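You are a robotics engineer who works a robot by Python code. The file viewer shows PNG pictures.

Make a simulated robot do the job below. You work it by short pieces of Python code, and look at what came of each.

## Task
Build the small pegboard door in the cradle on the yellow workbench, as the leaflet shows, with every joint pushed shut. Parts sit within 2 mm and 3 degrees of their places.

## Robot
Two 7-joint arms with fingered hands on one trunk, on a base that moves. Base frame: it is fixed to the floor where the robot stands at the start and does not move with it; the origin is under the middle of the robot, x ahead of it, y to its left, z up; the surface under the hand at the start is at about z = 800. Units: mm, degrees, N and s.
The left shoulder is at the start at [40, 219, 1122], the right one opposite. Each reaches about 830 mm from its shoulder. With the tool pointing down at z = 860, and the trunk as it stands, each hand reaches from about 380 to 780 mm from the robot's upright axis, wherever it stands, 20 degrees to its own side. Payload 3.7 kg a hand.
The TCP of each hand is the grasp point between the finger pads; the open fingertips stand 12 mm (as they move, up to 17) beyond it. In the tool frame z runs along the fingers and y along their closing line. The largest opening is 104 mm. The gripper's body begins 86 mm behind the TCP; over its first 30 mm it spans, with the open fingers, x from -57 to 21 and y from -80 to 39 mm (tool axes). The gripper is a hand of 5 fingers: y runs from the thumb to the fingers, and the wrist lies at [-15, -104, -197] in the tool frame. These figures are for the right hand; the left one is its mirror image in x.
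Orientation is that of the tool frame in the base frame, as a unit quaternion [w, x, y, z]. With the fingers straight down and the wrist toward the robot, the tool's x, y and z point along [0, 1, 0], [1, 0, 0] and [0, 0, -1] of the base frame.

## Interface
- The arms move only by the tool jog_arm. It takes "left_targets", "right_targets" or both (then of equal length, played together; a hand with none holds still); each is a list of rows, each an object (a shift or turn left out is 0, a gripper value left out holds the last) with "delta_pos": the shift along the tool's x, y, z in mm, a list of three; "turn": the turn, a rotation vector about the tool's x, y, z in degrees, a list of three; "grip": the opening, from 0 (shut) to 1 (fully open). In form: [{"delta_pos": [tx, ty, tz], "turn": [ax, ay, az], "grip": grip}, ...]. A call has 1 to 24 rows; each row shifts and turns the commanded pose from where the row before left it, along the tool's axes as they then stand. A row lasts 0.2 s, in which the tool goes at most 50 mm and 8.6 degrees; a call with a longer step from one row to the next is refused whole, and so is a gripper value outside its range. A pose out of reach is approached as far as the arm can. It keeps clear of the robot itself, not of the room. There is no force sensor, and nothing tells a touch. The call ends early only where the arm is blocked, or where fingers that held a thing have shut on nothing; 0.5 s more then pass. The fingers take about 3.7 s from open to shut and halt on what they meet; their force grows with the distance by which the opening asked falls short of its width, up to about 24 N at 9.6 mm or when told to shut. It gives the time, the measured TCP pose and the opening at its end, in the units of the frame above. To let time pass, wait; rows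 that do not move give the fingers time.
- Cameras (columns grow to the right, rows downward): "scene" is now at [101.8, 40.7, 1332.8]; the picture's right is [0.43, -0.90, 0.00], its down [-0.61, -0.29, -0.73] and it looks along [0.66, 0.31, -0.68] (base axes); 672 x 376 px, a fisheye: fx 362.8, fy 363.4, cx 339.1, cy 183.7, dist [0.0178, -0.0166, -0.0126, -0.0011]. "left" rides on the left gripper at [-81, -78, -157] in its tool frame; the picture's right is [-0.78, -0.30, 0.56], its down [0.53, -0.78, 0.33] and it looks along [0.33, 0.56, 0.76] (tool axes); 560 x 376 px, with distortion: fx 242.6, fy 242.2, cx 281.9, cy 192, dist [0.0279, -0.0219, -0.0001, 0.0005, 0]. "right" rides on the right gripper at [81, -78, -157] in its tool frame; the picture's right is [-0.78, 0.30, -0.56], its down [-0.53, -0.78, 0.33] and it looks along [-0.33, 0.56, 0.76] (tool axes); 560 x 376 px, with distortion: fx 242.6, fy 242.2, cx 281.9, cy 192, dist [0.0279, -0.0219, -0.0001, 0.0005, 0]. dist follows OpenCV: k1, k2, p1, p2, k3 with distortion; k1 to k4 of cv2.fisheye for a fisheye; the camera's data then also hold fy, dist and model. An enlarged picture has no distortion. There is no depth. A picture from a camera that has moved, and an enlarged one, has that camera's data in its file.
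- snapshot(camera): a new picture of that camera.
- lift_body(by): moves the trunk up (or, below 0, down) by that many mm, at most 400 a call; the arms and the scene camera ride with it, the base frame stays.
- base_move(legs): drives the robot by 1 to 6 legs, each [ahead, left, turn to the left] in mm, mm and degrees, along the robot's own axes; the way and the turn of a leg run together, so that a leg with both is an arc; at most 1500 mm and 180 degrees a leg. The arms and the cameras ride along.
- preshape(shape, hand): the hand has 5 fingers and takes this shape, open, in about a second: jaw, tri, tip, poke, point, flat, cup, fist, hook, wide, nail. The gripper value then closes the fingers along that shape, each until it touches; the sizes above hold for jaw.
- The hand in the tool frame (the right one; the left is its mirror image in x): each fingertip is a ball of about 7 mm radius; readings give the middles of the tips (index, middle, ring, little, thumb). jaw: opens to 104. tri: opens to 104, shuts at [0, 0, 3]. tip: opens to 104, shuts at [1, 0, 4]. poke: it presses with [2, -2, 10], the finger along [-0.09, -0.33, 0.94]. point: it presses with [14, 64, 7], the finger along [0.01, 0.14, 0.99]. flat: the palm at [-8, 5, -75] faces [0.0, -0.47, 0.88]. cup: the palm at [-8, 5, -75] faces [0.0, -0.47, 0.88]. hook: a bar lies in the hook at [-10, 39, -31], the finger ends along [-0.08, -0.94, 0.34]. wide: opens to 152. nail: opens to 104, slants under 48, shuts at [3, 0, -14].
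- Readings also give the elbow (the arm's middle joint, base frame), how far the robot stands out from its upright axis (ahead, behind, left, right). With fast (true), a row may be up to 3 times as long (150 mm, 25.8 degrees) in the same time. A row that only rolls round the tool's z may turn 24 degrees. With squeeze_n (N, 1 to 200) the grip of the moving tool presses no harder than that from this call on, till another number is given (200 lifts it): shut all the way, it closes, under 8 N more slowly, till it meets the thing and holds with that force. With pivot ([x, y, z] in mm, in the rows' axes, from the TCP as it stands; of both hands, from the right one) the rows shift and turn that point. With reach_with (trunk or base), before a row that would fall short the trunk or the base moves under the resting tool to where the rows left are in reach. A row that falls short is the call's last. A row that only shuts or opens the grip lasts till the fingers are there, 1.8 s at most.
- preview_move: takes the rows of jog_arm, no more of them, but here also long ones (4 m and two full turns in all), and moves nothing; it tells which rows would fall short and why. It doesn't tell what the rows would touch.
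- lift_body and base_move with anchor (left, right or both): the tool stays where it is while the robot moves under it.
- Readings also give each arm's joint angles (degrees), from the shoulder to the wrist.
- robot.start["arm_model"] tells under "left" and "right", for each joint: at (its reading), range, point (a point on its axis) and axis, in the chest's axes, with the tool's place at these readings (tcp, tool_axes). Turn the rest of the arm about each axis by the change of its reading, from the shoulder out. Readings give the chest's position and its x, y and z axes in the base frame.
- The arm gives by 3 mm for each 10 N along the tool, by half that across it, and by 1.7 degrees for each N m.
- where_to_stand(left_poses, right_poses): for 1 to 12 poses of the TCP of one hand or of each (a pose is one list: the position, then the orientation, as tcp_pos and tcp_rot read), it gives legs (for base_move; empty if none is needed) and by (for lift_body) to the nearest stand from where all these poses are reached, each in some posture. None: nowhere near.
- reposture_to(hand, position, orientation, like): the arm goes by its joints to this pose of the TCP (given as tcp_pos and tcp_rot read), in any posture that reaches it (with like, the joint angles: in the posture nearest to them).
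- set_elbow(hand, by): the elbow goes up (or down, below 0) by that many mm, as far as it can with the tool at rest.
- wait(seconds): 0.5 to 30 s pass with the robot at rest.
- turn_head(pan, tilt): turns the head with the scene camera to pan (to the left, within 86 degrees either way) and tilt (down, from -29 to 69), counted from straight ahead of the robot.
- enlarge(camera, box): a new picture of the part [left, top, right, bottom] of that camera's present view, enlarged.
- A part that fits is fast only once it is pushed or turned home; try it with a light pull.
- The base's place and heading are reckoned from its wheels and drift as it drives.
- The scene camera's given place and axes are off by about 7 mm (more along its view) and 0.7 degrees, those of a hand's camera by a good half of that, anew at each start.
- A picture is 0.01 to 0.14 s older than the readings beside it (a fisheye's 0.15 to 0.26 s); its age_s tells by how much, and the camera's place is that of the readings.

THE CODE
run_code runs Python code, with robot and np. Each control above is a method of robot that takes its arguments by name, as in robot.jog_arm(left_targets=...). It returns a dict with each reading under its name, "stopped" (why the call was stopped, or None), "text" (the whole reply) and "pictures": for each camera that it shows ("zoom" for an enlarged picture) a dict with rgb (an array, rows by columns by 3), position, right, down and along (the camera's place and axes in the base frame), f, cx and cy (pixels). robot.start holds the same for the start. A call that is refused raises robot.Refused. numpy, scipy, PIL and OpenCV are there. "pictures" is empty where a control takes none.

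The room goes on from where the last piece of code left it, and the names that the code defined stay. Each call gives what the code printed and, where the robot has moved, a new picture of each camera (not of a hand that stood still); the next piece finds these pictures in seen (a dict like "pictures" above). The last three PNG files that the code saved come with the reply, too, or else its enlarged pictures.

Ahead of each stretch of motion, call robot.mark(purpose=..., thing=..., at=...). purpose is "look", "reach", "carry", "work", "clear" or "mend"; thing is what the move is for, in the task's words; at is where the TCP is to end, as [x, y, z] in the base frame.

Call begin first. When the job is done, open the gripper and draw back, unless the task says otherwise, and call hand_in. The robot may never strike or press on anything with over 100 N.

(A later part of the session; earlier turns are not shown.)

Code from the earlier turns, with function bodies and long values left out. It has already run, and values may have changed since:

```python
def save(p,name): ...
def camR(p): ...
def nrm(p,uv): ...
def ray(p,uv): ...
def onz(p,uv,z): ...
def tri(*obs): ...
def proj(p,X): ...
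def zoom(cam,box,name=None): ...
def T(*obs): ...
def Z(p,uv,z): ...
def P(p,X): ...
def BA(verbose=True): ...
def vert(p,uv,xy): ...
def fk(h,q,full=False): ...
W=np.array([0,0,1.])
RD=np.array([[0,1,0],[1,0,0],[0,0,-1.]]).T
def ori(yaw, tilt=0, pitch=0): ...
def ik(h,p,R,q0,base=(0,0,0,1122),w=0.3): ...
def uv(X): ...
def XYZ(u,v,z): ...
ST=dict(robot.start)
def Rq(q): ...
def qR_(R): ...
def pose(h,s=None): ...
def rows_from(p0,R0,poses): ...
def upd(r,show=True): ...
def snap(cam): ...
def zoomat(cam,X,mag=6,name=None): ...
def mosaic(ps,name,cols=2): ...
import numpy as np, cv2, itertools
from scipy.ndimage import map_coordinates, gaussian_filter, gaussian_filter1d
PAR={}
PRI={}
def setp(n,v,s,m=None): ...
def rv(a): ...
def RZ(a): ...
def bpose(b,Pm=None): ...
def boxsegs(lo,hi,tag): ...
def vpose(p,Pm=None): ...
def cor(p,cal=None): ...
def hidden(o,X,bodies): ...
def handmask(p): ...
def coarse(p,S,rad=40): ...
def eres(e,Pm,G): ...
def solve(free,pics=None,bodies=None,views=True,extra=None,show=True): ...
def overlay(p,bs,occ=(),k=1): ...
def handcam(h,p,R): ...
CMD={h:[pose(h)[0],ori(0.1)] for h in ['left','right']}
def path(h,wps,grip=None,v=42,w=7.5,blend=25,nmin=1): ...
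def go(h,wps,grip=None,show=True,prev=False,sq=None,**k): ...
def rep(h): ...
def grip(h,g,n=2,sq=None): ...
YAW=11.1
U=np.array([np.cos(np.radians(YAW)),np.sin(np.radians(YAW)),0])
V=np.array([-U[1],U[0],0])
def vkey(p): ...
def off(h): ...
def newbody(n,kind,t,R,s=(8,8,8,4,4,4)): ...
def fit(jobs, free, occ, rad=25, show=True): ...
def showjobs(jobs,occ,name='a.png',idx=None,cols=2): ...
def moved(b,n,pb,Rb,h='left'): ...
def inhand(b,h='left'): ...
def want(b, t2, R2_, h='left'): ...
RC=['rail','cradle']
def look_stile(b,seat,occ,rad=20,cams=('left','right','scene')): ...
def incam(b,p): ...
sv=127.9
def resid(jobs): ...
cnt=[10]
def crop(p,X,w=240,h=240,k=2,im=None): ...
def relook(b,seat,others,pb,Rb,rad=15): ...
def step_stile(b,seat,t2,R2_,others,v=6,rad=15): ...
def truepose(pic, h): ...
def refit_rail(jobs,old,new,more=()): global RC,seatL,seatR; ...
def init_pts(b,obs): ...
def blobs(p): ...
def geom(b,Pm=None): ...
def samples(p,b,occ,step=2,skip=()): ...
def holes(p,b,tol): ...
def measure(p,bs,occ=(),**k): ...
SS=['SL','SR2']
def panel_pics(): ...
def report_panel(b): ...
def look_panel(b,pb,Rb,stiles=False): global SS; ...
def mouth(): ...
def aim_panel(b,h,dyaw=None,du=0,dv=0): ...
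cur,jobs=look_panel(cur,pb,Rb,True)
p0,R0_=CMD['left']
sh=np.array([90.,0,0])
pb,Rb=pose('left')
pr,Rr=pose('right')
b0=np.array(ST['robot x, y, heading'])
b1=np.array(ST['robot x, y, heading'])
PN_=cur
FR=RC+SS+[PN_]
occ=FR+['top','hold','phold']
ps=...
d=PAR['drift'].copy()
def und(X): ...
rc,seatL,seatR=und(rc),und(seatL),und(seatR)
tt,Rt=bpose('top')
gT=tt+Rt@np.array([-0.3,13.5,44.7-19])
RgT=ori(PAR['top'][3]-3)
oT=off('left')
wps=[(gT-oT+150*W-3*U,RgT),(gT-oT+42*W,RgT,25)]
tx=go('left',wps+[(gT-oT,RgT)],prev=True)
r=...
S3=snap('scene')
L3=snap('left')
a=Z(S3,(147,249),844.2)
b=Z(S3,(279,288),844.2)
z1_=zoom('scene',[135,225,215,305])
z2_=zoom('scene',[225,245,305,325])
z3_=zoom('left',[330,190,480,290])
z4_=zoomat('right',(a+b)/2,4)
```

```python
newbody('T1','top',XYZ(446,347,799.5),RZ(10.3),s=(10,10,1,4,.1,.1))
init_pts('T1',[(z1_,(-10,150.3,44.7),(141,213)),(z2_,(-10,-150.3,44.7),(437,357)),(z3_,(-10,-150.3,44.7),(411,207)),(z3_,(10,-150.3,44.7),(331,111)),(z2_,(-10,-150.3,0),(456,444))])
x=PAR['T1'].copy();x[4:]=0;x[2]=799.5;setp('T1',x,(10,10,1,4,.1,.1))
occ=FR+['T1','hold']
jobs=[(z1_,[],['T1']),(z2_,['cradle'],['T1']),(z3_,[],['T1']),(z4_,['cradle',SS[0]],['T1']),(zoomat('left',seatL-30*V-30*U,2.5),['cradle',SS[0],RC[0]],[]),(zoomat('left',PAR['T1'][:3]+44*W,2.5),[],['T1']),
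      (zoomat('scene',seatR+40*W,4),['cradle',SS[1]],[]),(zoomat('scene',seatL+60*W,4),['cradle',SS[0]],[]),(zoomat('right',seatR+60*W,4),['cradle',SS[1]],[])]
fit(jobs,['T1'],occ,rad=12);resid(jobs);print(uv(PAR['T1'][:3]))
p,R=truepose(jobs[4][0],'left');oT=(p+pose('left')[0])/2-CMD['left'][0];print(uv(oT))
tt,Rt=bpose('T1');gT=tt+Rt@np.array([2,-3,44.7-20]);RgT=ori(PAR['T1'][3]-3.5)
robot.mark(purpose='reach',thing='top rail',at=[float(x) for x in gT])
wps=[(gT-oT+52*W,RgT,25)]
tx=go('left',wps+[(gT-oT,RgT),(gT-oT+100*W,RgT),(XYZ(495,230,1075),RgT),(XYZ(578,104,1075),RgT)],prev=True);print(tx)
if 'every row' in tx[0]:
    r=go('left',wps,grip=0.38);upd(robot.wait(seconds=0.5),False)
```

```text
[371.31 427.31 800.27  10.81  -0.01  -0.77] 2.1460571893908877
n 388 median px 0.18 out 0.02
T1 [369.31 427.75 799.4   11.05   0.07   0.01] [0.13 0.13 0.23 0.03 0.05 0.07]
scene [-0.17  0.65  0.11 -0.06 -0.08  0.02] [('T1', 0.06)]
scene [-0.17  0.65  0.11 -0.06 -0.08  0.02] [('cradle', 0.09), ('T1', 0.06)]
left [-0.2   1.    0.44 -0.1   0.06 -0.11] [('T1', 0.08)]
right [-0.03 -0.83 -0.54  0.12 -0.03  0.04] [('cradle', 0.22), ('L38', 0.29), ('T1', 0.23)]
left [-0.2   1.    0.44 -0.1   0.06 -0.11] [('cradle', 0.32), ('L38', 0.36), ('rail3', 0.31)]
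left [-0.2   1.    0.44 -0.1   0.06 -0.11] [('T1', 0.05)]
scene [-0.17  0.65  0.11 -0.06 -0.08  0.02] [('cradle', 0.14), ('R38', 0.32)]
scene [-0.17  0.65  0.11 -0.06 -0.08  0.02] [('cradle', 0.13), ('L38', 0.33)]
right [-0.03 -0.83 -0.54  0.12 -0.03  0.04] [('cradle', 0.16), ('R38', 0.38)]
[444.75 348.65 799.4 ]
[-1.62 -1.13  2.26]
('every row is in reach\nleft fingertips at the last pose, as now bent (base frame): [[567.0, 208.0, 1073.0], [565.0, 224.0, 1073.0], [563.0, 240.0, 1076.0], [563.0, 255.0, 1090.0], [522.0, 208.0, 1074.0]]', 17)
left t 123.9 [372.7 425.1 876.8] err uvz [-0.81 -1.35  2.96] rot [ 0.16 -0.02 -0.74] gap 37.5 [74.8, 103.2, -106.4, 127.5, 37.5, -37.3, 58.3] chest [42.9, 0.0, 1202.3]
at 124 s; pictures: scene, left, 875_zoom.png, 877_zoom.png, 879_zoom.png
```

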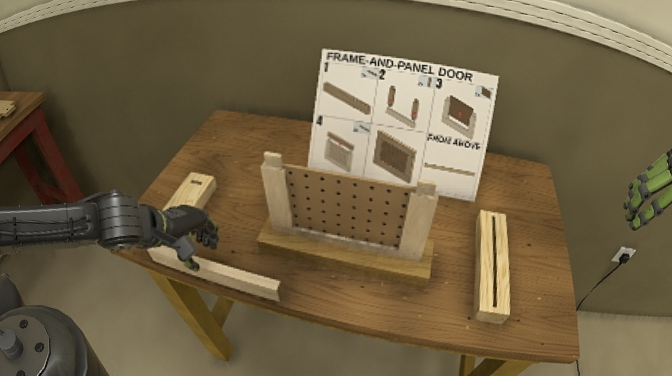

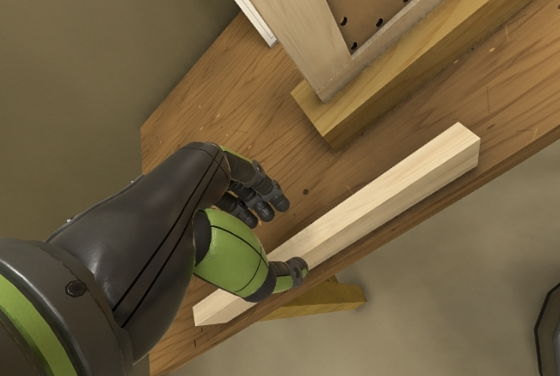

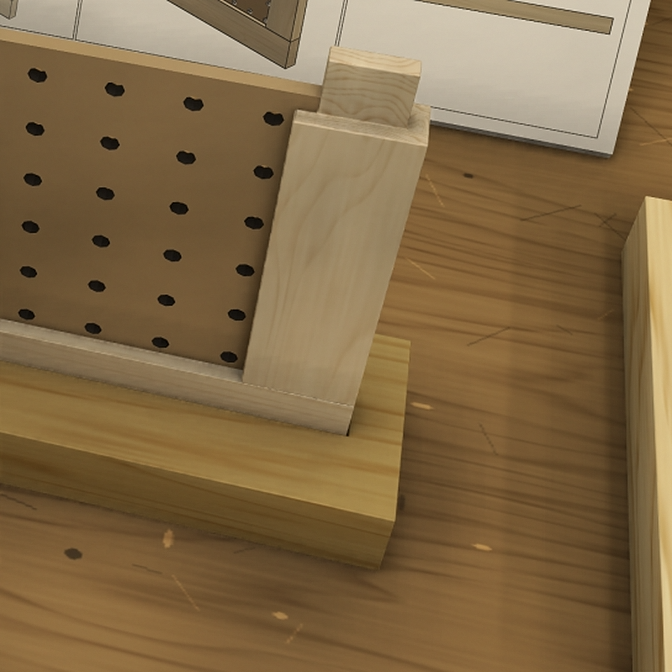

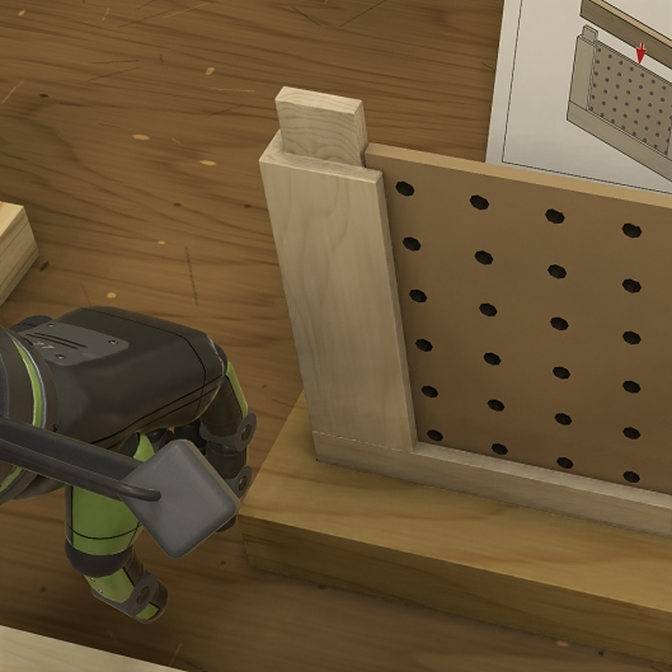

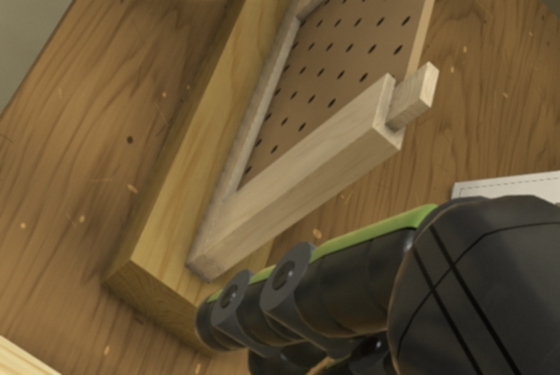

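```python
jb=[(zoomat('left',tt+44*W-60*V,1.6),['T1','cradle'],[])];fit(jb,[],FR+['T1']);resid(jb)
p,R=truepose(jb[0][0],'left');print('rail in tool',R.T@(tt-p));oT=(p+pose('left')[0])/2-CMD['left'][0]
r=go('left',[(gT-oT,RgT)],v=20)
p,R=pose('left');print('rail in tool',R.T@(tt-p))
z=zoomat('left',tt+44*W-60*V,1.6);sh_=measure(z,['T1'],[],rad=25);print(sh_)
assert np.abs(sh_).max()<9
r=grip('left',0.0,2)
robot.mark(purpose='carry',thing='top rail',at=[float(x) for x in rc+175*W-3*V])
p0=CMD['left'][0].copy();pb,Rb=pose('left')
r=go('left',[(p0+8*W,RgT,8),(p0+80*W,RgT,25)],blend=10);upd(robot.wait(seconds=0.7),False)
moved('T1','T2',pb,Rb);c=PAR['T2'][:3]+22*W
jobs=[(zoomat('left',c-60*V,1.6),['cradle'],['T2']),(zoomat('right',c,3.5),['cradle'],['T2']),(zoomat('scene',c-80*V,3),['cradle'],['T2'])]
showjobs(jobs,FR+['T2'])
```

```text
n 40 median px 0.19 out 0.07
left [ 0.75  1.   -1.96 -0.1   0.15  0.01] [('T1', 0.16), ('cradle', 0.37)]
rail in tool [ 3.61  0.18 77.73]
left t 125.6 [372.8 427.2 823.8] err uvz [-1.08  0.15  2.77] rot [ 0.34  0.12 -0.74] gap 37.5 [73.3, 97.0, -115.4, 121.8, 21.0, -32.3, 73.5] chest [43.2, 0.0, 1202.3]
rail in tool [ 0.82 -3.34 24.41]
[ 4. -5.]
None
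left t 127.3 [372.7 427.5 823.7] err uvz [-1.12  0.46  2.67] rot [ 0.27  0.21 -0.74] gap 11.6 [73.3, 97.0, -115.4, 121.7, 21.1, -32.3, 73.4] chest [43.1, 0.1, 1202.3]
[[-6.2, 12.6, 4.1], [10.9, 11.8, 3.1], [26.3, 10.7, 1.3], [42.9, 9.3, -11.9], [-1.0, -15.9, 2.9]]
left t 128.8 [373.5 426.2 903.2] err uvz [-0.58 -0.97  2.17] rot [ 0.34  0.12 -0.65] gap 11.3 [76.4, 105.6, -102.5, 129.6, 45.0, -40.4, 52.1] chest [42.6, 0.1, 1203.8]
at 129 s; pictures: scene, left, a.png
```

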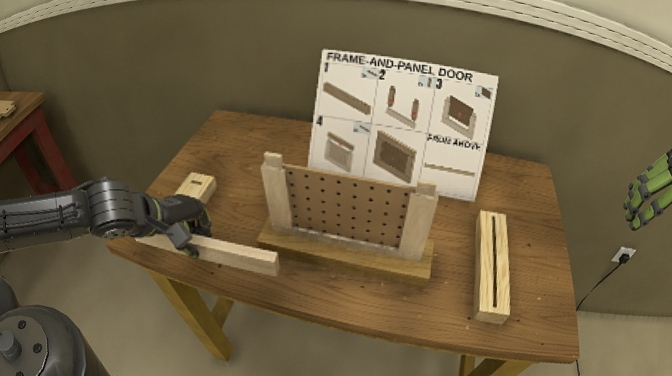

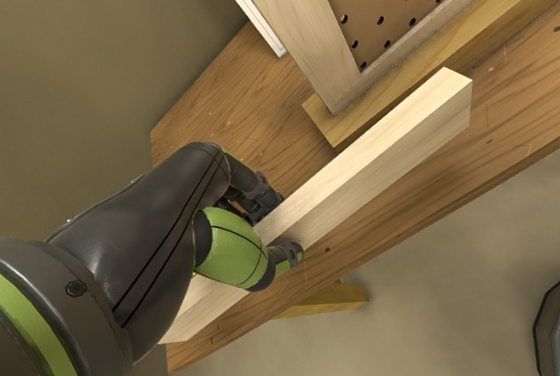

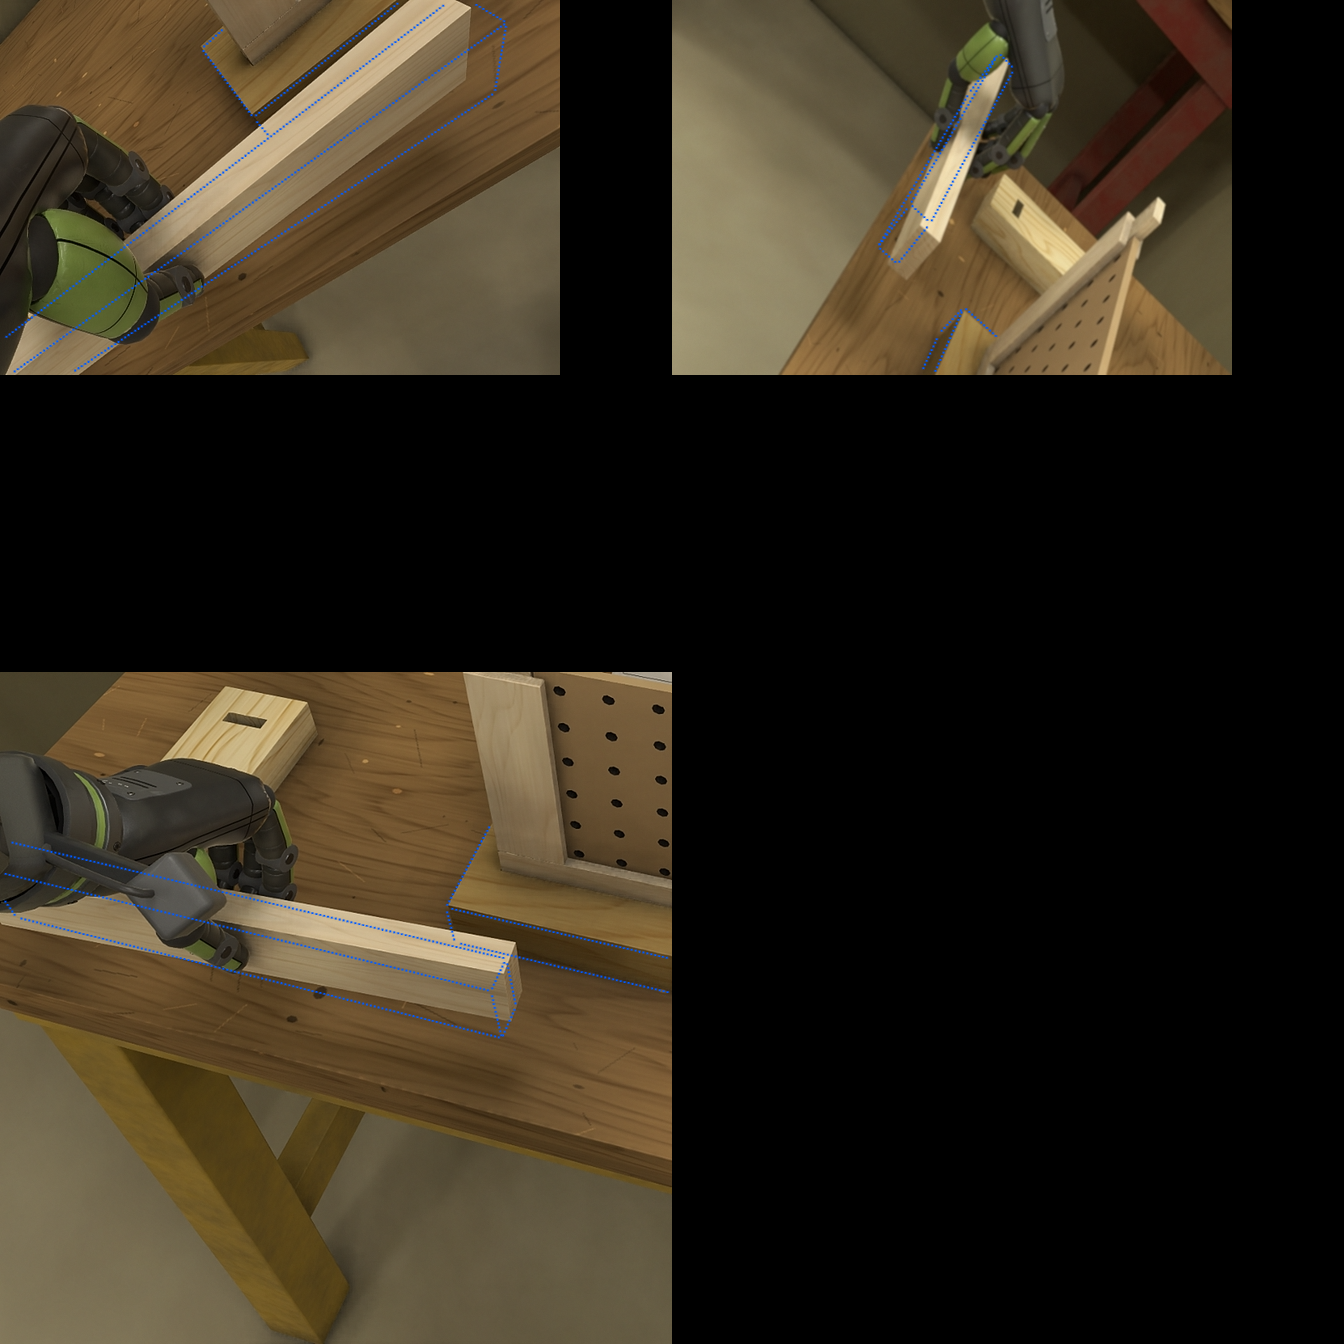

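```python
jl,jr,js=[j[0] for j in jobs]
fit([(j[0],['cradle',SS[0]],[]) for j in jobs],[],FR+['T2'],show=False)
init_pts('T2',[(jl,(-10,-150.3,44.7),(471,8)),(jl,(-10,-150.3,0),(466,79)),(js,(-10,-150.3,44.7),(503,302)),(js,(10,-150.3,44.7),(516,270)),(js,(-10,-150.3,0),(510,349)),(jr,(10,-150.3,44.7),(268,243)),(jr,(-10,-150.3,44.7),(249,229)),(jr,(10,-150.3,0),(234,280))])
jobs=[(j[0],['cradle',SS[0]],['T2']) for j in jobs]
fit(jobs,['T2'],FR+['T2'],rad=0);inhand('T2');showjobs(jobs,FR+['T2'],'b.png')
mid=(seatL+seatR)/2
pT,RT=want('T2',mid+(175+9)*W,RZ(YAW))
p0,R0_=CMD['left']
wps=[(np.array([p0[0],p0[1],0])+35*U-70*V+(pT[2]+18)*W,RT),(pT+22*W,RT),(pT,RT,12)]
tx=go('left',wps+[(pT-50*W,RT)],prev=True);print(tx)
pb,Rb=pose('left')
if 'every row' in tx[0]:
    r=go('left',wps,blend=30,v=36);upd(robot.wait(seconds=1.5),False)
```

```text
[364.66 426.76 878.31  17.42   2.3    1.5 ] 3.1179850849906643
n 153 median px 0.19 out 0.03
T2 [368.99 428.09 879.1   15.6    2.27   1.03] [0.44 0.27 0.84 0.18 0.33 0.23]
in hand [ 2.33 -2.97 24.02] [ 1.09  1.85 -8.71] [[-4.7, 14.3, 4.7], [10.9, 11.8, 3.1], [26.8, 9.7, -0.1], [42.0, 10.0, -13.4], [-1.0, -15.9, 2.9]]
('every row is in reach\nleft fingertips at the last pose, as now bent (base frame): [[561.0, 210.0, 1010.0], [559.0, 226.0, 1012.0], [556.0, 242.0, 1014.0], [554.0, 258.0, 1026.0], [531.0, 213.0, 1011.0]]', 14)
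left t 132.5 [ 548.5  215.4 1065.1] err uvz [-1.79 -1.96  2.8 ] rot [ 0.21 -0.02 -0.37] gap 10.7 [88.5, 56.0, -76.7, 115.9, 61.4, -81.6, 63.0] chest [42.5, 0.3, 1202.3]
at 134 s; pictures: scene, left, b.png
```

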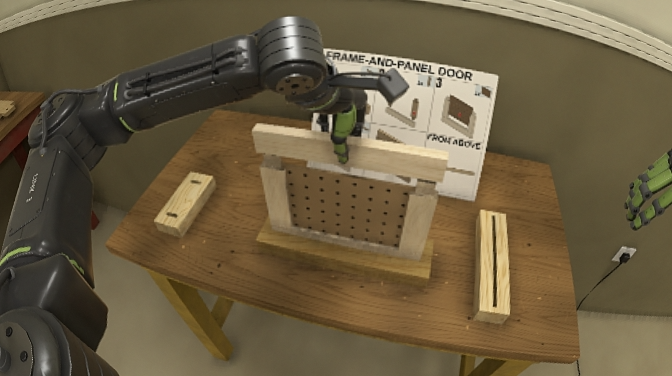

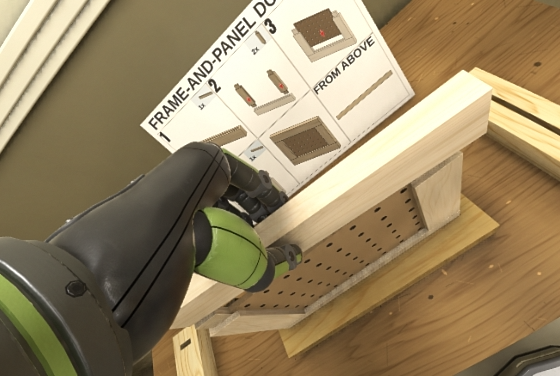

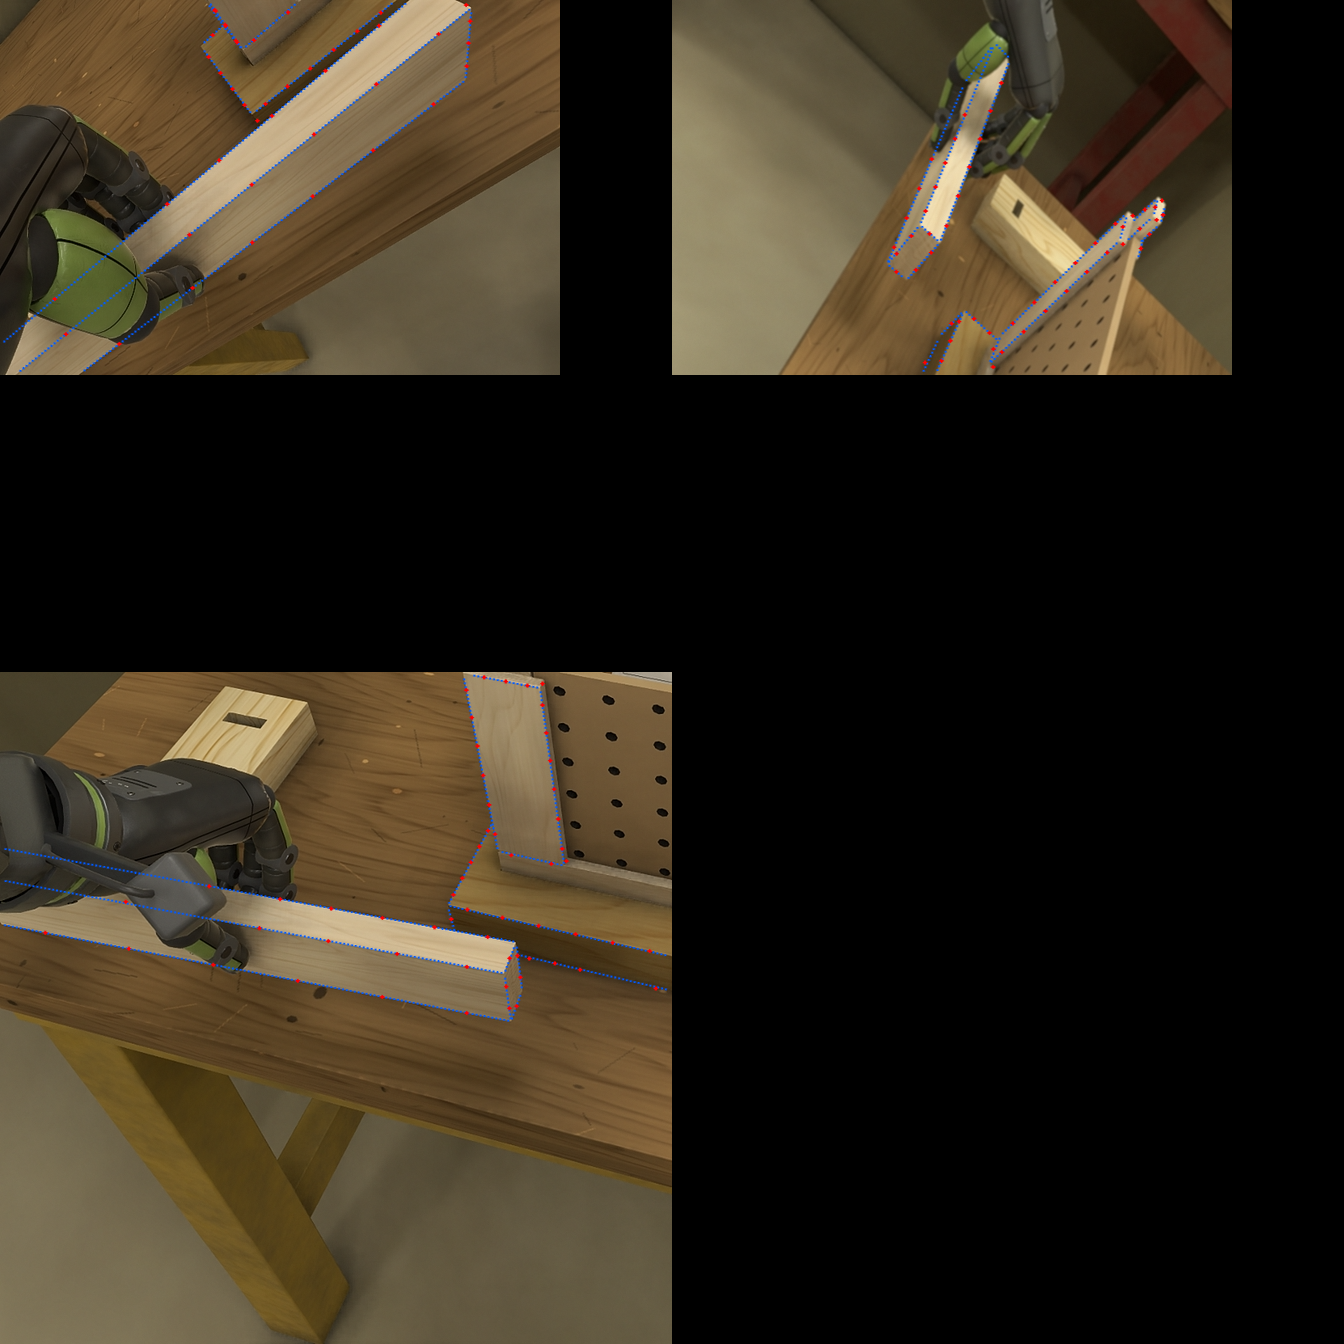

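```python
def report_top(b):
    t,R=bpose(b)
    for nm,s,sy in [('L',SS[0],sv),('R',SS[1],-sv)]:
        ts,Rs=bpose(s);g=ts+Rs@np.array([0,0,175.0]);c=t+R@np.array([0,sy,0]);print(nm,'mortise - tenon top uvz',uv(c-g),'shoulder gap %.2f'%((c-g)[2]+25.25))
    print('yaw',PAR[b][3]-YAW,'lean uv deg',np.degrees(uv(R[:,2])[:2]));inhand(b)
def look_top(b,pb,Rb,stiles=True,rad=30):
    global SS
    cnt[0]+=1;n='T'+str(cnt[0]);moved(b,n,pb,Rb);t,R=bpose(n);eL=t+R@[0,135,5];eR=t+R@[0,-135,5]
    ps=[zoomat('left',eL,4),zoomat('left',eR,3),zoomat('scene',eL),zoomat('scene',eR),zoomat('right',eL),zoomat('right',eR)]
    p2=[zoomat('left',seatL+20*W,4),zoomat('left',seatR+30*W,4),zoomat('scene',seatL+30*W),zoomat('scene',seatR+30*W),zoomat('right',rc-30*V+40*W,4)]
    if stiles:
        S2_=['L'+str(cnt[0]),'R'+str(cnt[0])]
        for a,c in zip(S2_,SS): newbody(a,'stile',*bpose(c),s=(.5,.5,.3,1,.5,.5))
        SS=S2_
    occ=RC+SS+[PN_,n]
    fit([(p,RC+SS,[]) for p in p2],[],occ,show=False)
    for p in ps[1:]: measure(p,[n],occ,rad=rad,search=5)
    solve([n],ps[1:],[n],views=False,show=False)
    for sr in [7,4,3,2.5]:
        for p in ps: measure(p,SS+[n],occ,search=sr)
        for p in p2: measure(p,RC+SS,occ,search=min(sr,3))
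        solve([n]+(SS if stiles else []),ps+p2,show=sr==2.5)
    report_top(n)
    mosaic([crop(ps[i],(eL,eR)[i%2],400,370,1.25,im=overlay(ps[i],[n]+SS,occ)) for i in (0,2,4,1,3,5)],'a.png',3)
    return n,ps
cur,ps=look_top('T2',pb,Rb)
```

```text
n 607 median px 0.40 out 0.07
T39 [ 543.18  217.51 1042.81   10.42   -1.43   -0.64] [0.21 0.17 0.17 0.08 0.07 0.16]
L39 [521.09 343.31 856.9   10.98  -0.02   0.13] [0.12 0.17 0.16 0.09 0.07 0.06]
R39 [ 570.29   92.76  856.85 -168.82   -0.04   -0.29] [0.11 0.09 0.14 0.12 0.05 0.06]
L mortise - tenon top uvz [-1.41  0.09  7.72] shoulder gap 32.97
R mortise - tenon top uvz [-5.02 -0.11 14.14] shoulder gap 39.39
yaw -0.6792878883290125 lean uv deg [-0.62  1.43]
in hand [ 2.88 -5.75 22.48] [ 0.46  0.76 -7.58] [[-4.9, 12.8, 3.4], [11.1, 11.7, 4.1], [28.5, 11.4, 0.2], [41.8, 10.3, -13.3], [-0.3, -17.2, 2.5]]
at 134 s; pictures: a.png
```

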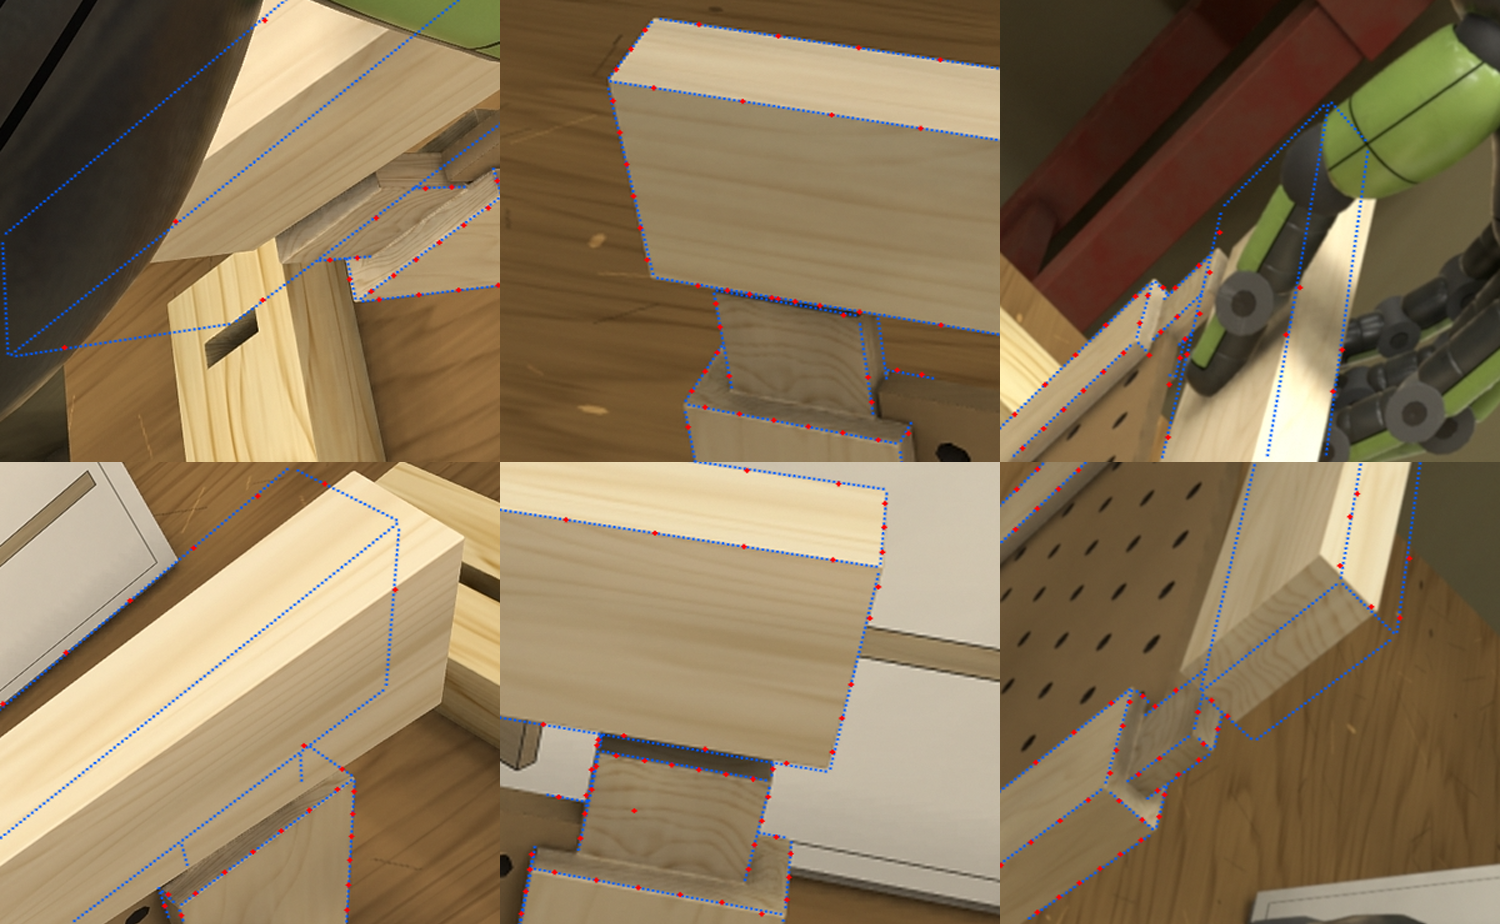

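```python
moved('T2','Tx',pb,Rb);t,R=bpose('Tx');eL=t+R@[0,135,5];eR=t+R@[0,-135,5]
def uncrop(i,xy):
    p=ps[i];c=P(p,(eL,eR)[i%2])[0];H,Wd=p['rgb'].shape[:2];x=int(np.clip(c[0]-200,0,Wd-400));y=int(np.clip(c[1]-185,0,H-370))
    return (x+(xy[0]%500)/1.25,y+(xy[1]%462)/1.25)
O=[(0,(-10,150.3,0),(255,251)),(1,(-10,-150.3,44.7),(464,540)),(1,(10,-150.3,44.7),(354,471)),(1,(-10,-150.3,0),(441,703)),(2,(-10,150.3,44.7),(609,81)),(2,(-10,150.3,0),(653,277)),(3,(-10,-150.3,44.7),(881,567)),(3,(-10,-150.3,0),(828,771)),(5,(-10,-150.3,44.7),(1320,555)),(5,(10,-150.3,44.7),(1375,612))]
init_pts(cur,[(ps[i],X,uncrop(i,xy)) for i,X,xy in O])
pb,Rb=pose('left');cur,ps=look_top(cur,pb,Rb,rad=6)
```

```text
[ 543.33  216.03 1042.86    7.42   -3.     -2.85] 22.697491506195774
n 643 median px 0.36 out 0.05
T40 [ 546.09  214.1  1039.78    6.12   -3.33   -1.1 ] [0.18 0.16 0.18 0.05 0.07 0.1 ]
L40 [521.09 343.24 857.09  10.92   0.01   0.08] [0.12 0.17 0.17 0.09 0.07 0.06]
R40 [ 570.17   92.75  856.95 -168.78   -0.07   -0.34] [0.11 0.09 0.14 0.12 0.05 0.05]
L mortise - tenon top uvz [10.58 -4.32  0.26] shoulder gap 25.51
R mortise - tenon top uvz [-12.44  -3.27  15.26] shoulder gap 40.51
yaw -4.975701641202945 lean uv deg [-0.81  3.41]
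in hand [-0.56 -3.08 25.69] [ 0.07 -1.2  -3.3 ] [[-4.9, 12.8, 3.4], [11.1, 11.7, 4.1], [28.5, 11.4, 0.2], [41.8, 10.3, -13.3], [-0.3, -17.2, 2.5]]
at 134 s; pictures: a.png
```

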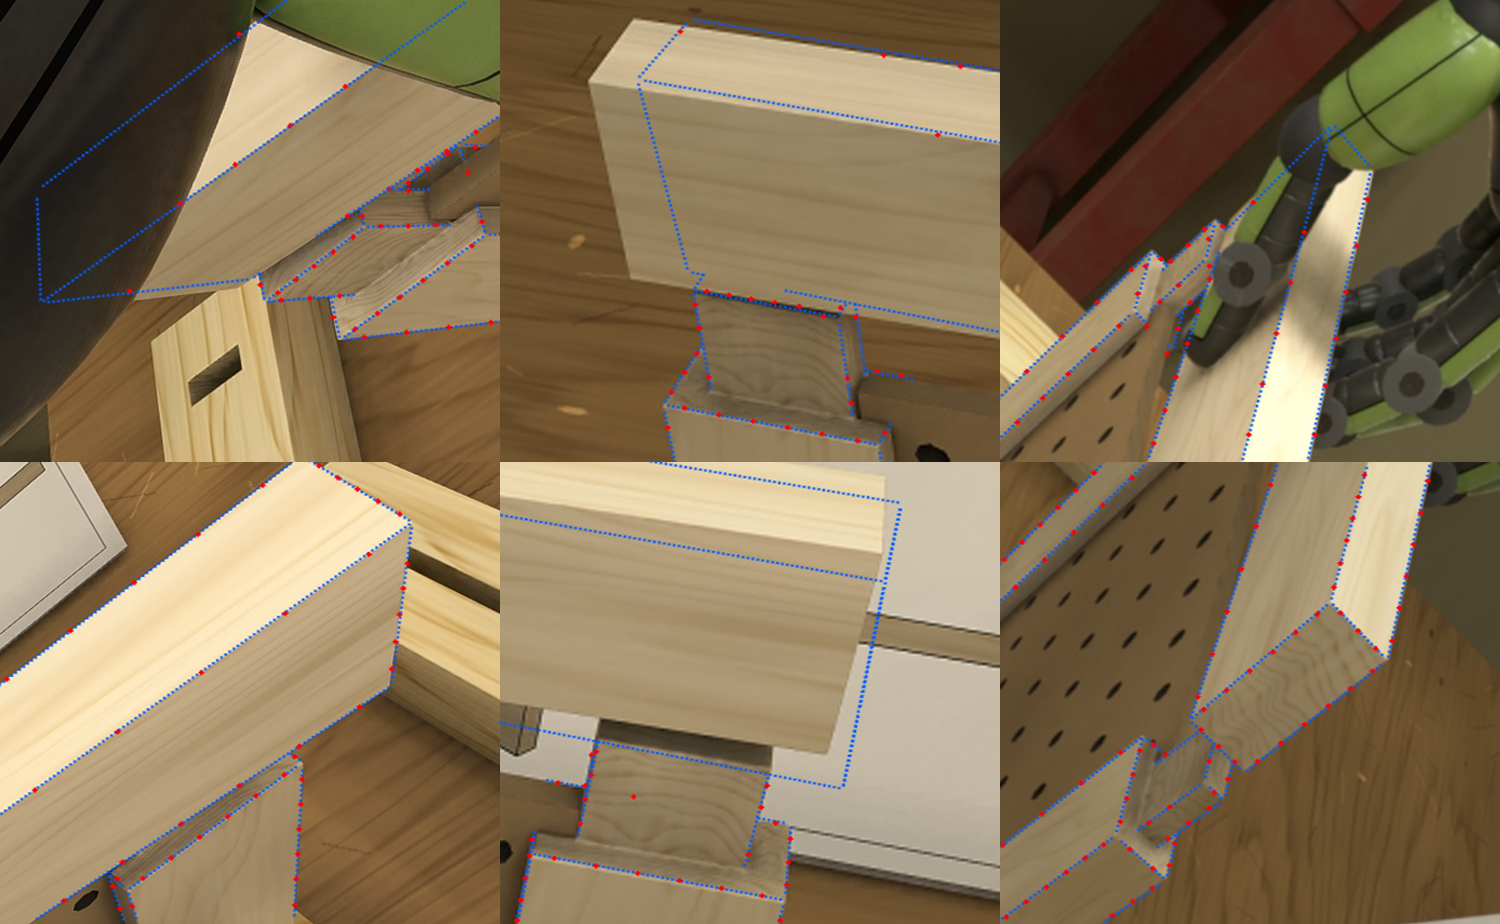

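```python
pb,Rb=pose('left');upd(robot.wait(seconds=1.0),False);rep('left')
cur,ps=look_top(cur,pb,Rb,rad=35)
```

```text
left t 135.0 [ 548.5  215.7 1065.5] err uvz [-1.73 -1.66  3.2 ] rot [ 0.05  0.01 -0.21] gap 10.7 [88.5, 56.1, -76.6, 115.9, 61.4, -81.6, 62.9] chest [42.7, 0.1, 1202.3]
n 699 median px 0.31 out 0.04
T41 [ 545.19  215.45 1041.11    5.55   -2.21   -2.14] [0.15 0.14 0.12 0.03 0.04 0.08]
L41 [521.32 343.58 856.6   10.99   0.09  -0.04] [0.11 0.16 0.14 0.08 0.06 0.05]
R41 [ 570.06   92.72  857.13 -168.72   -0.08   -0.33] [0.11 0.09 0.14 0.12 0.05 0.05]
L mortise - tenon top uvz [11.33 -2.86  4.57] shoulder gap 29.82
R mortise - tenon top uvz [-14.23  -1.73  13.91] shoulder gap 39.16
yaw -5.5494799149151275 lean uv deg [-1.91  2.41]
in hand [ 0.79 -3.89 24.3 ] [-0.91 -0.07 -2.7 ] [[-6.2, 13.1, 4.3], [10.7, 12.2, 3.3], [28.5, 11.4, 0.2], [42.2, 10.9, -12.6], [0.8, -16.8, 2.8]]
at 135 s; pictures: scene, a.png
```

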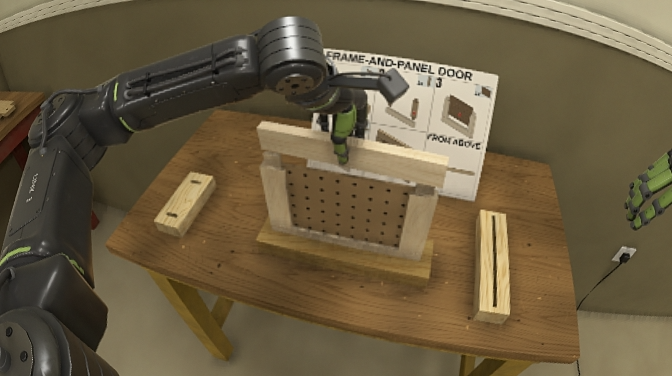

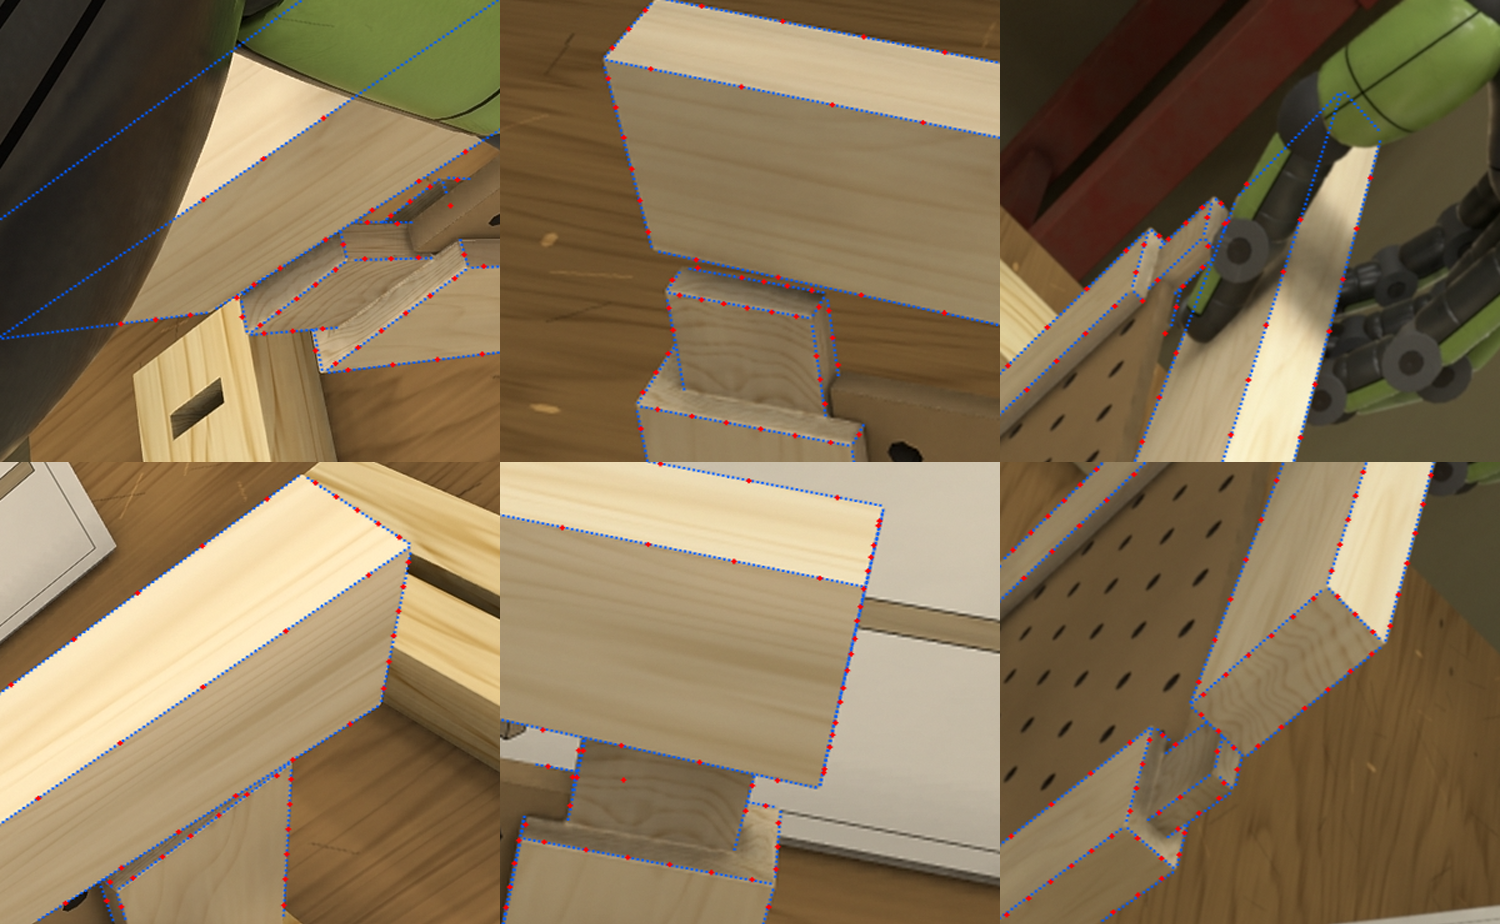

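```python
for k in range(3):
    pb,Rb=pose('left');upd(robot.wait(seconds=1.0),False);print(ST['time_s'],ST['left_finger_gap'])
    cur,ps=look_top(cur,pb,Rb,stiles=False,rad=35)
```

```text
136.0 10.6
n 700 median px 0.30 out 0.03
T42 [ 545.32  215.4  1041.09    6.46   -1.89   -1.78] [0.06 0.05 0.07 0.02 0.03 0.07]
L mortise - tenon top uvz [ 9.4  -2.73  5.26] shoulder gap 30.51
R mortise - tenon top uvz [-12.06  -2.02  13.18] shoulder gap 38.43
yaw -4.637304471974665 lean uv deg [-1.62  2.03]
in hand [ 0.74 -3.75 24.32] [-0.57  0.26 -3.61] [[-7.3, 13.4, 4.0], [12.4, 11.7, 3.5], [28.5, 11.4, 0.2], [42.1, 10.8, -11.8], [0.8, -16.8, 2.8]]
137.0 10.6
n 695 median px 0.31 out 0.05
T43 [ 544.36  212.23 1041.21    5.58   -3.44   -1.74] [0.06 0.05 0.07 0.02 0.03 0.07]
L mortise - tenon top uvz [ 9.83 -6.    1.94] shoulder gap 27.19
R mortise - tenon top uvz [-15.6   -4.61  16.74] shoulder gap 41.99
yaw -5.51624147033766 lean uv deg [-1.4   3.59]
in hand [-2.46 -4.87 24.38] [-0.53 -1.47 -2.75] [[-11.3, 12.0, 4.0], [11.1, 11.5, 2.8], [28.5, 11.4, 0.2], [41.8, 9.8, -12.0], [-1.5, -17.2, 2.4]]
138.0 11.2
n 585 median px 0.39 out 0.07
T44 [ 535.92  213.1  1048.25    8.72   -4.36    0.19] [0.1  0.1  0.12 0.03 0.04 0.16]
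L mortise - tenon top uvz [-5.39 -3.16  6.92] shoulder gap 32.17
R mortise - tenon top uvz [-16.62  -2.48  25.86] shoulder gap 51.11
yaw -2.3821272048297057 lean uv deg [0.37 4.35]
in hand [ -1.4  -13.07  17.02] [ 1.11 -2.33 -6.  ] [[-4.2, 13.9, 4.5], [11.1, 11.5, 2.8], [28.0, 9.9, 0.0], [41.8, 8.8, -13.2], [-1.8, -16.3, 2.7]]
at 138 s; pictures: scene, a.png
```

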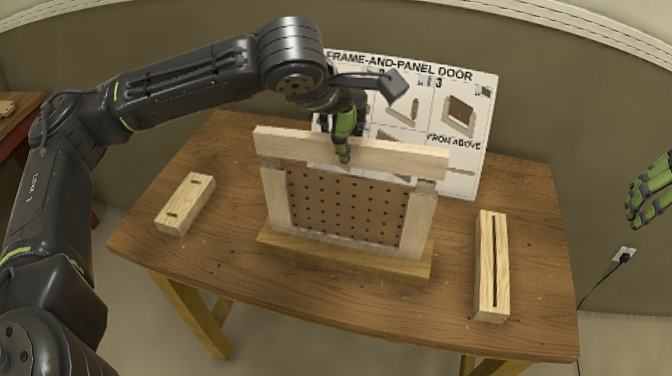

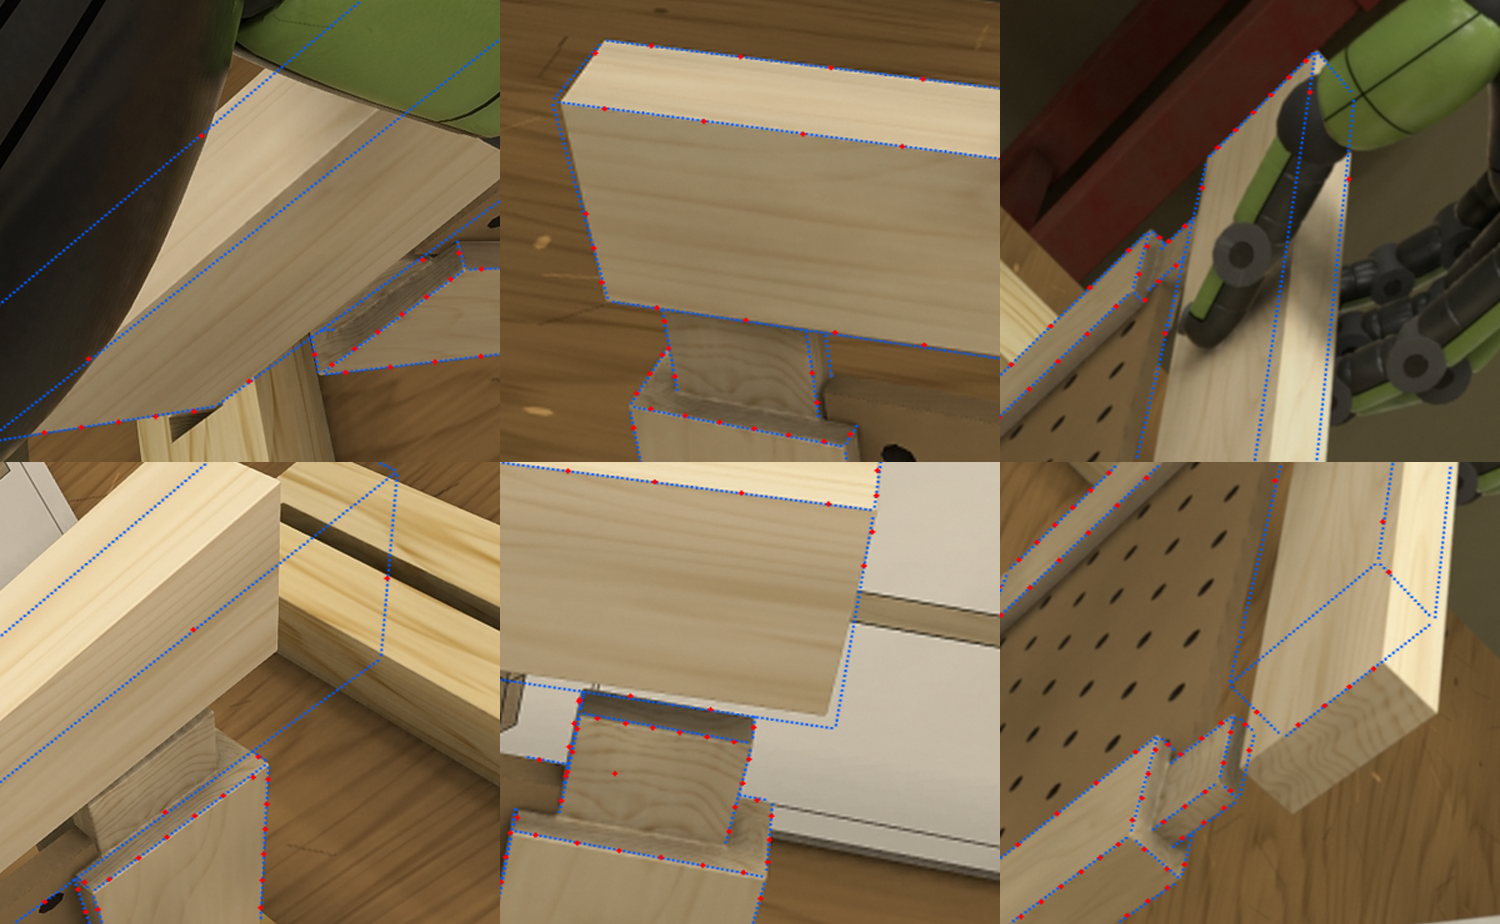

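```python
def guess_top(n):
    # global search of the in-hand pose, from the hand's own camera
    p,R=pose('left');z=zoom('left',[290,40,560,260]);vkey(z)
    im=gaussian_filter(z['rgb'].astype(float).mean(2),2.0);gy_,gx_=np.gradient(im);o,Rc=vpose(z)
    A_=np.array;segs=[((-10,-30,44.7),(-10,-150.3,44.7)),((10,-30,44.7),(10,-150.3,44.7)),((-10,-30,0),(-10,-150.3,0)),((-10,-150.3,0),(-10,-150.3,44.7)),((-10,-150.3,44.7),(10,-150.3,44.7))]
    X=np.array([A_(a)+np.linspace(.05,.95,24)[:,None]*(A_(b)-A_(a)) for a,b in segs])
    def ps_(x): return p+R@np.array([x[0],x[1],x[2]]),R@rv(x[3:])@RD.T
    def sc(x):
        t,Rr=ps_(x);c=(X@Rr.T+t-o)@Rc;q=c[...,:2]/c[...,2:]*z['f']+[z['cx'],z['cy']];d=q[:,-1]-q[:,0];d/=np.linalg.norm(d,axis=1)[:,None]
        g=-map_coordinates(gx_,[q[...,1],q[...,0]],order=1)*d[:,1:2]+map_coordinates(gy_,[q[...,1],q[...,0]],order=1)*d[:,0:1]
        return -np.sqrt(np.abs(np.clip(g,-12,12).mean(1))).sum()
    from scipy.optimize import differential_evolution
    s=differential_evolution(sc,[(-5,7),(-6,1),(21,28),(-3,3),(-5,5),(-12,2)],seed=1,popsize=25,maxiter=70,tol=1e-3,polish=False)
    newbody(n,'top',*ps_(s.x));return s.x,s.fun
p0,R0_=CMD['left']
go('left',[(p0+5*W,R0_,3)],grip=0.0,sq=11,show=False)
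for k in range(4):
    upd(robot.wait(seconds=1.0),False);print(ST['time_s'],ST['left_finger_gap'],guess_top('Tg'),ST['left_fingertips'])
pb,Rb=pose('left');cur,ps=look_top('Tg',pb,Rb,rad=20)
```

```text
140.1 11.2 (array([ 3.77, -4.34, 21.18, -0.96, -0.89, -4.68]), np.float64(-15.014870882945136)) [[-6.1, 12.7, 3.6], [11.6, 13.7, 3.5], [27.2, 10.6, 1.4], [41.9, 10.0, -12.5], [1.1, -18.0, 2.8]]
141.1 11.2 (array([ 3.62, -3.96, 21.46, -1.15, -0.76, -4.63]), np.float64(-14.791463202338727)) [[-6.1, 12.7, 3.6], [11.6, 13.7, 3.5], [27.2, 10.6, 1.4], [41.9, 10.0, -12.5], [1.1, -18.0, 2.8]]
142.1 11.3 (array([ 3.6 , -4.26, 21.06, -0.94, -0.68, -5.24]), np.float64(-14.664197944925398)) [[-6.1, 12.7, 3.6], [11.6, 13.7, 3.5], [27.2, 10.6, 1.4], [41.4, 9.1, -13.3], [-0.4, -17.9, 3.7]]
143.1 11.3 (array([ 3.71, -4.16, 21.4 , -0.96, -0.98, -5.21]), np.float64(-14.798743897940245)) [[-6.1, 12.7, 3.6], [11.6, 13.7, 3.5], [27.2, 10.6, 1.4], [41.4, 9.1, -13.3], [-0.4, -17.9, 3.7]]
n 701 median px 0.30 out 0.03
T45 [ 544.8   215.36 1045.04    8.22   -2.63   -1.42] [0.15 0.15 0.12 0.03 0.04 0.08]
L45 [521.26 343.51 856.61  10.98   0.05   0.02] [0.11 0.15 0.14 0.09 0.06 0.06]
R45 [ 570.03   92.74  857.13 -168.71   -0.09   -0.3 ] [0.11 0.09 0.14 0.12 0.04 0.05]
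L mortise - tenon top uvz [ 4.85 -2.52  7.57] shoulder gap 32.82
R mortise - tenon top uvz [-8.57 -2.15 18.77] shoulder gap 44.02
yaw -2.8799559289070125 lean uv deg [-1.29  2.69]
in hand [ 1.74 -3.29 24.45] [-0.39 -0.52 -5.46] [[-6.1, 12.7, 3.6], [11.6, 13.7, 3.5], [27.2, 10.6, 1.4], [41.4, 9.1, -13.3], [-0.4, -17.9, 3.7]]
at 143 s; pictures: scene, left, a.png
```

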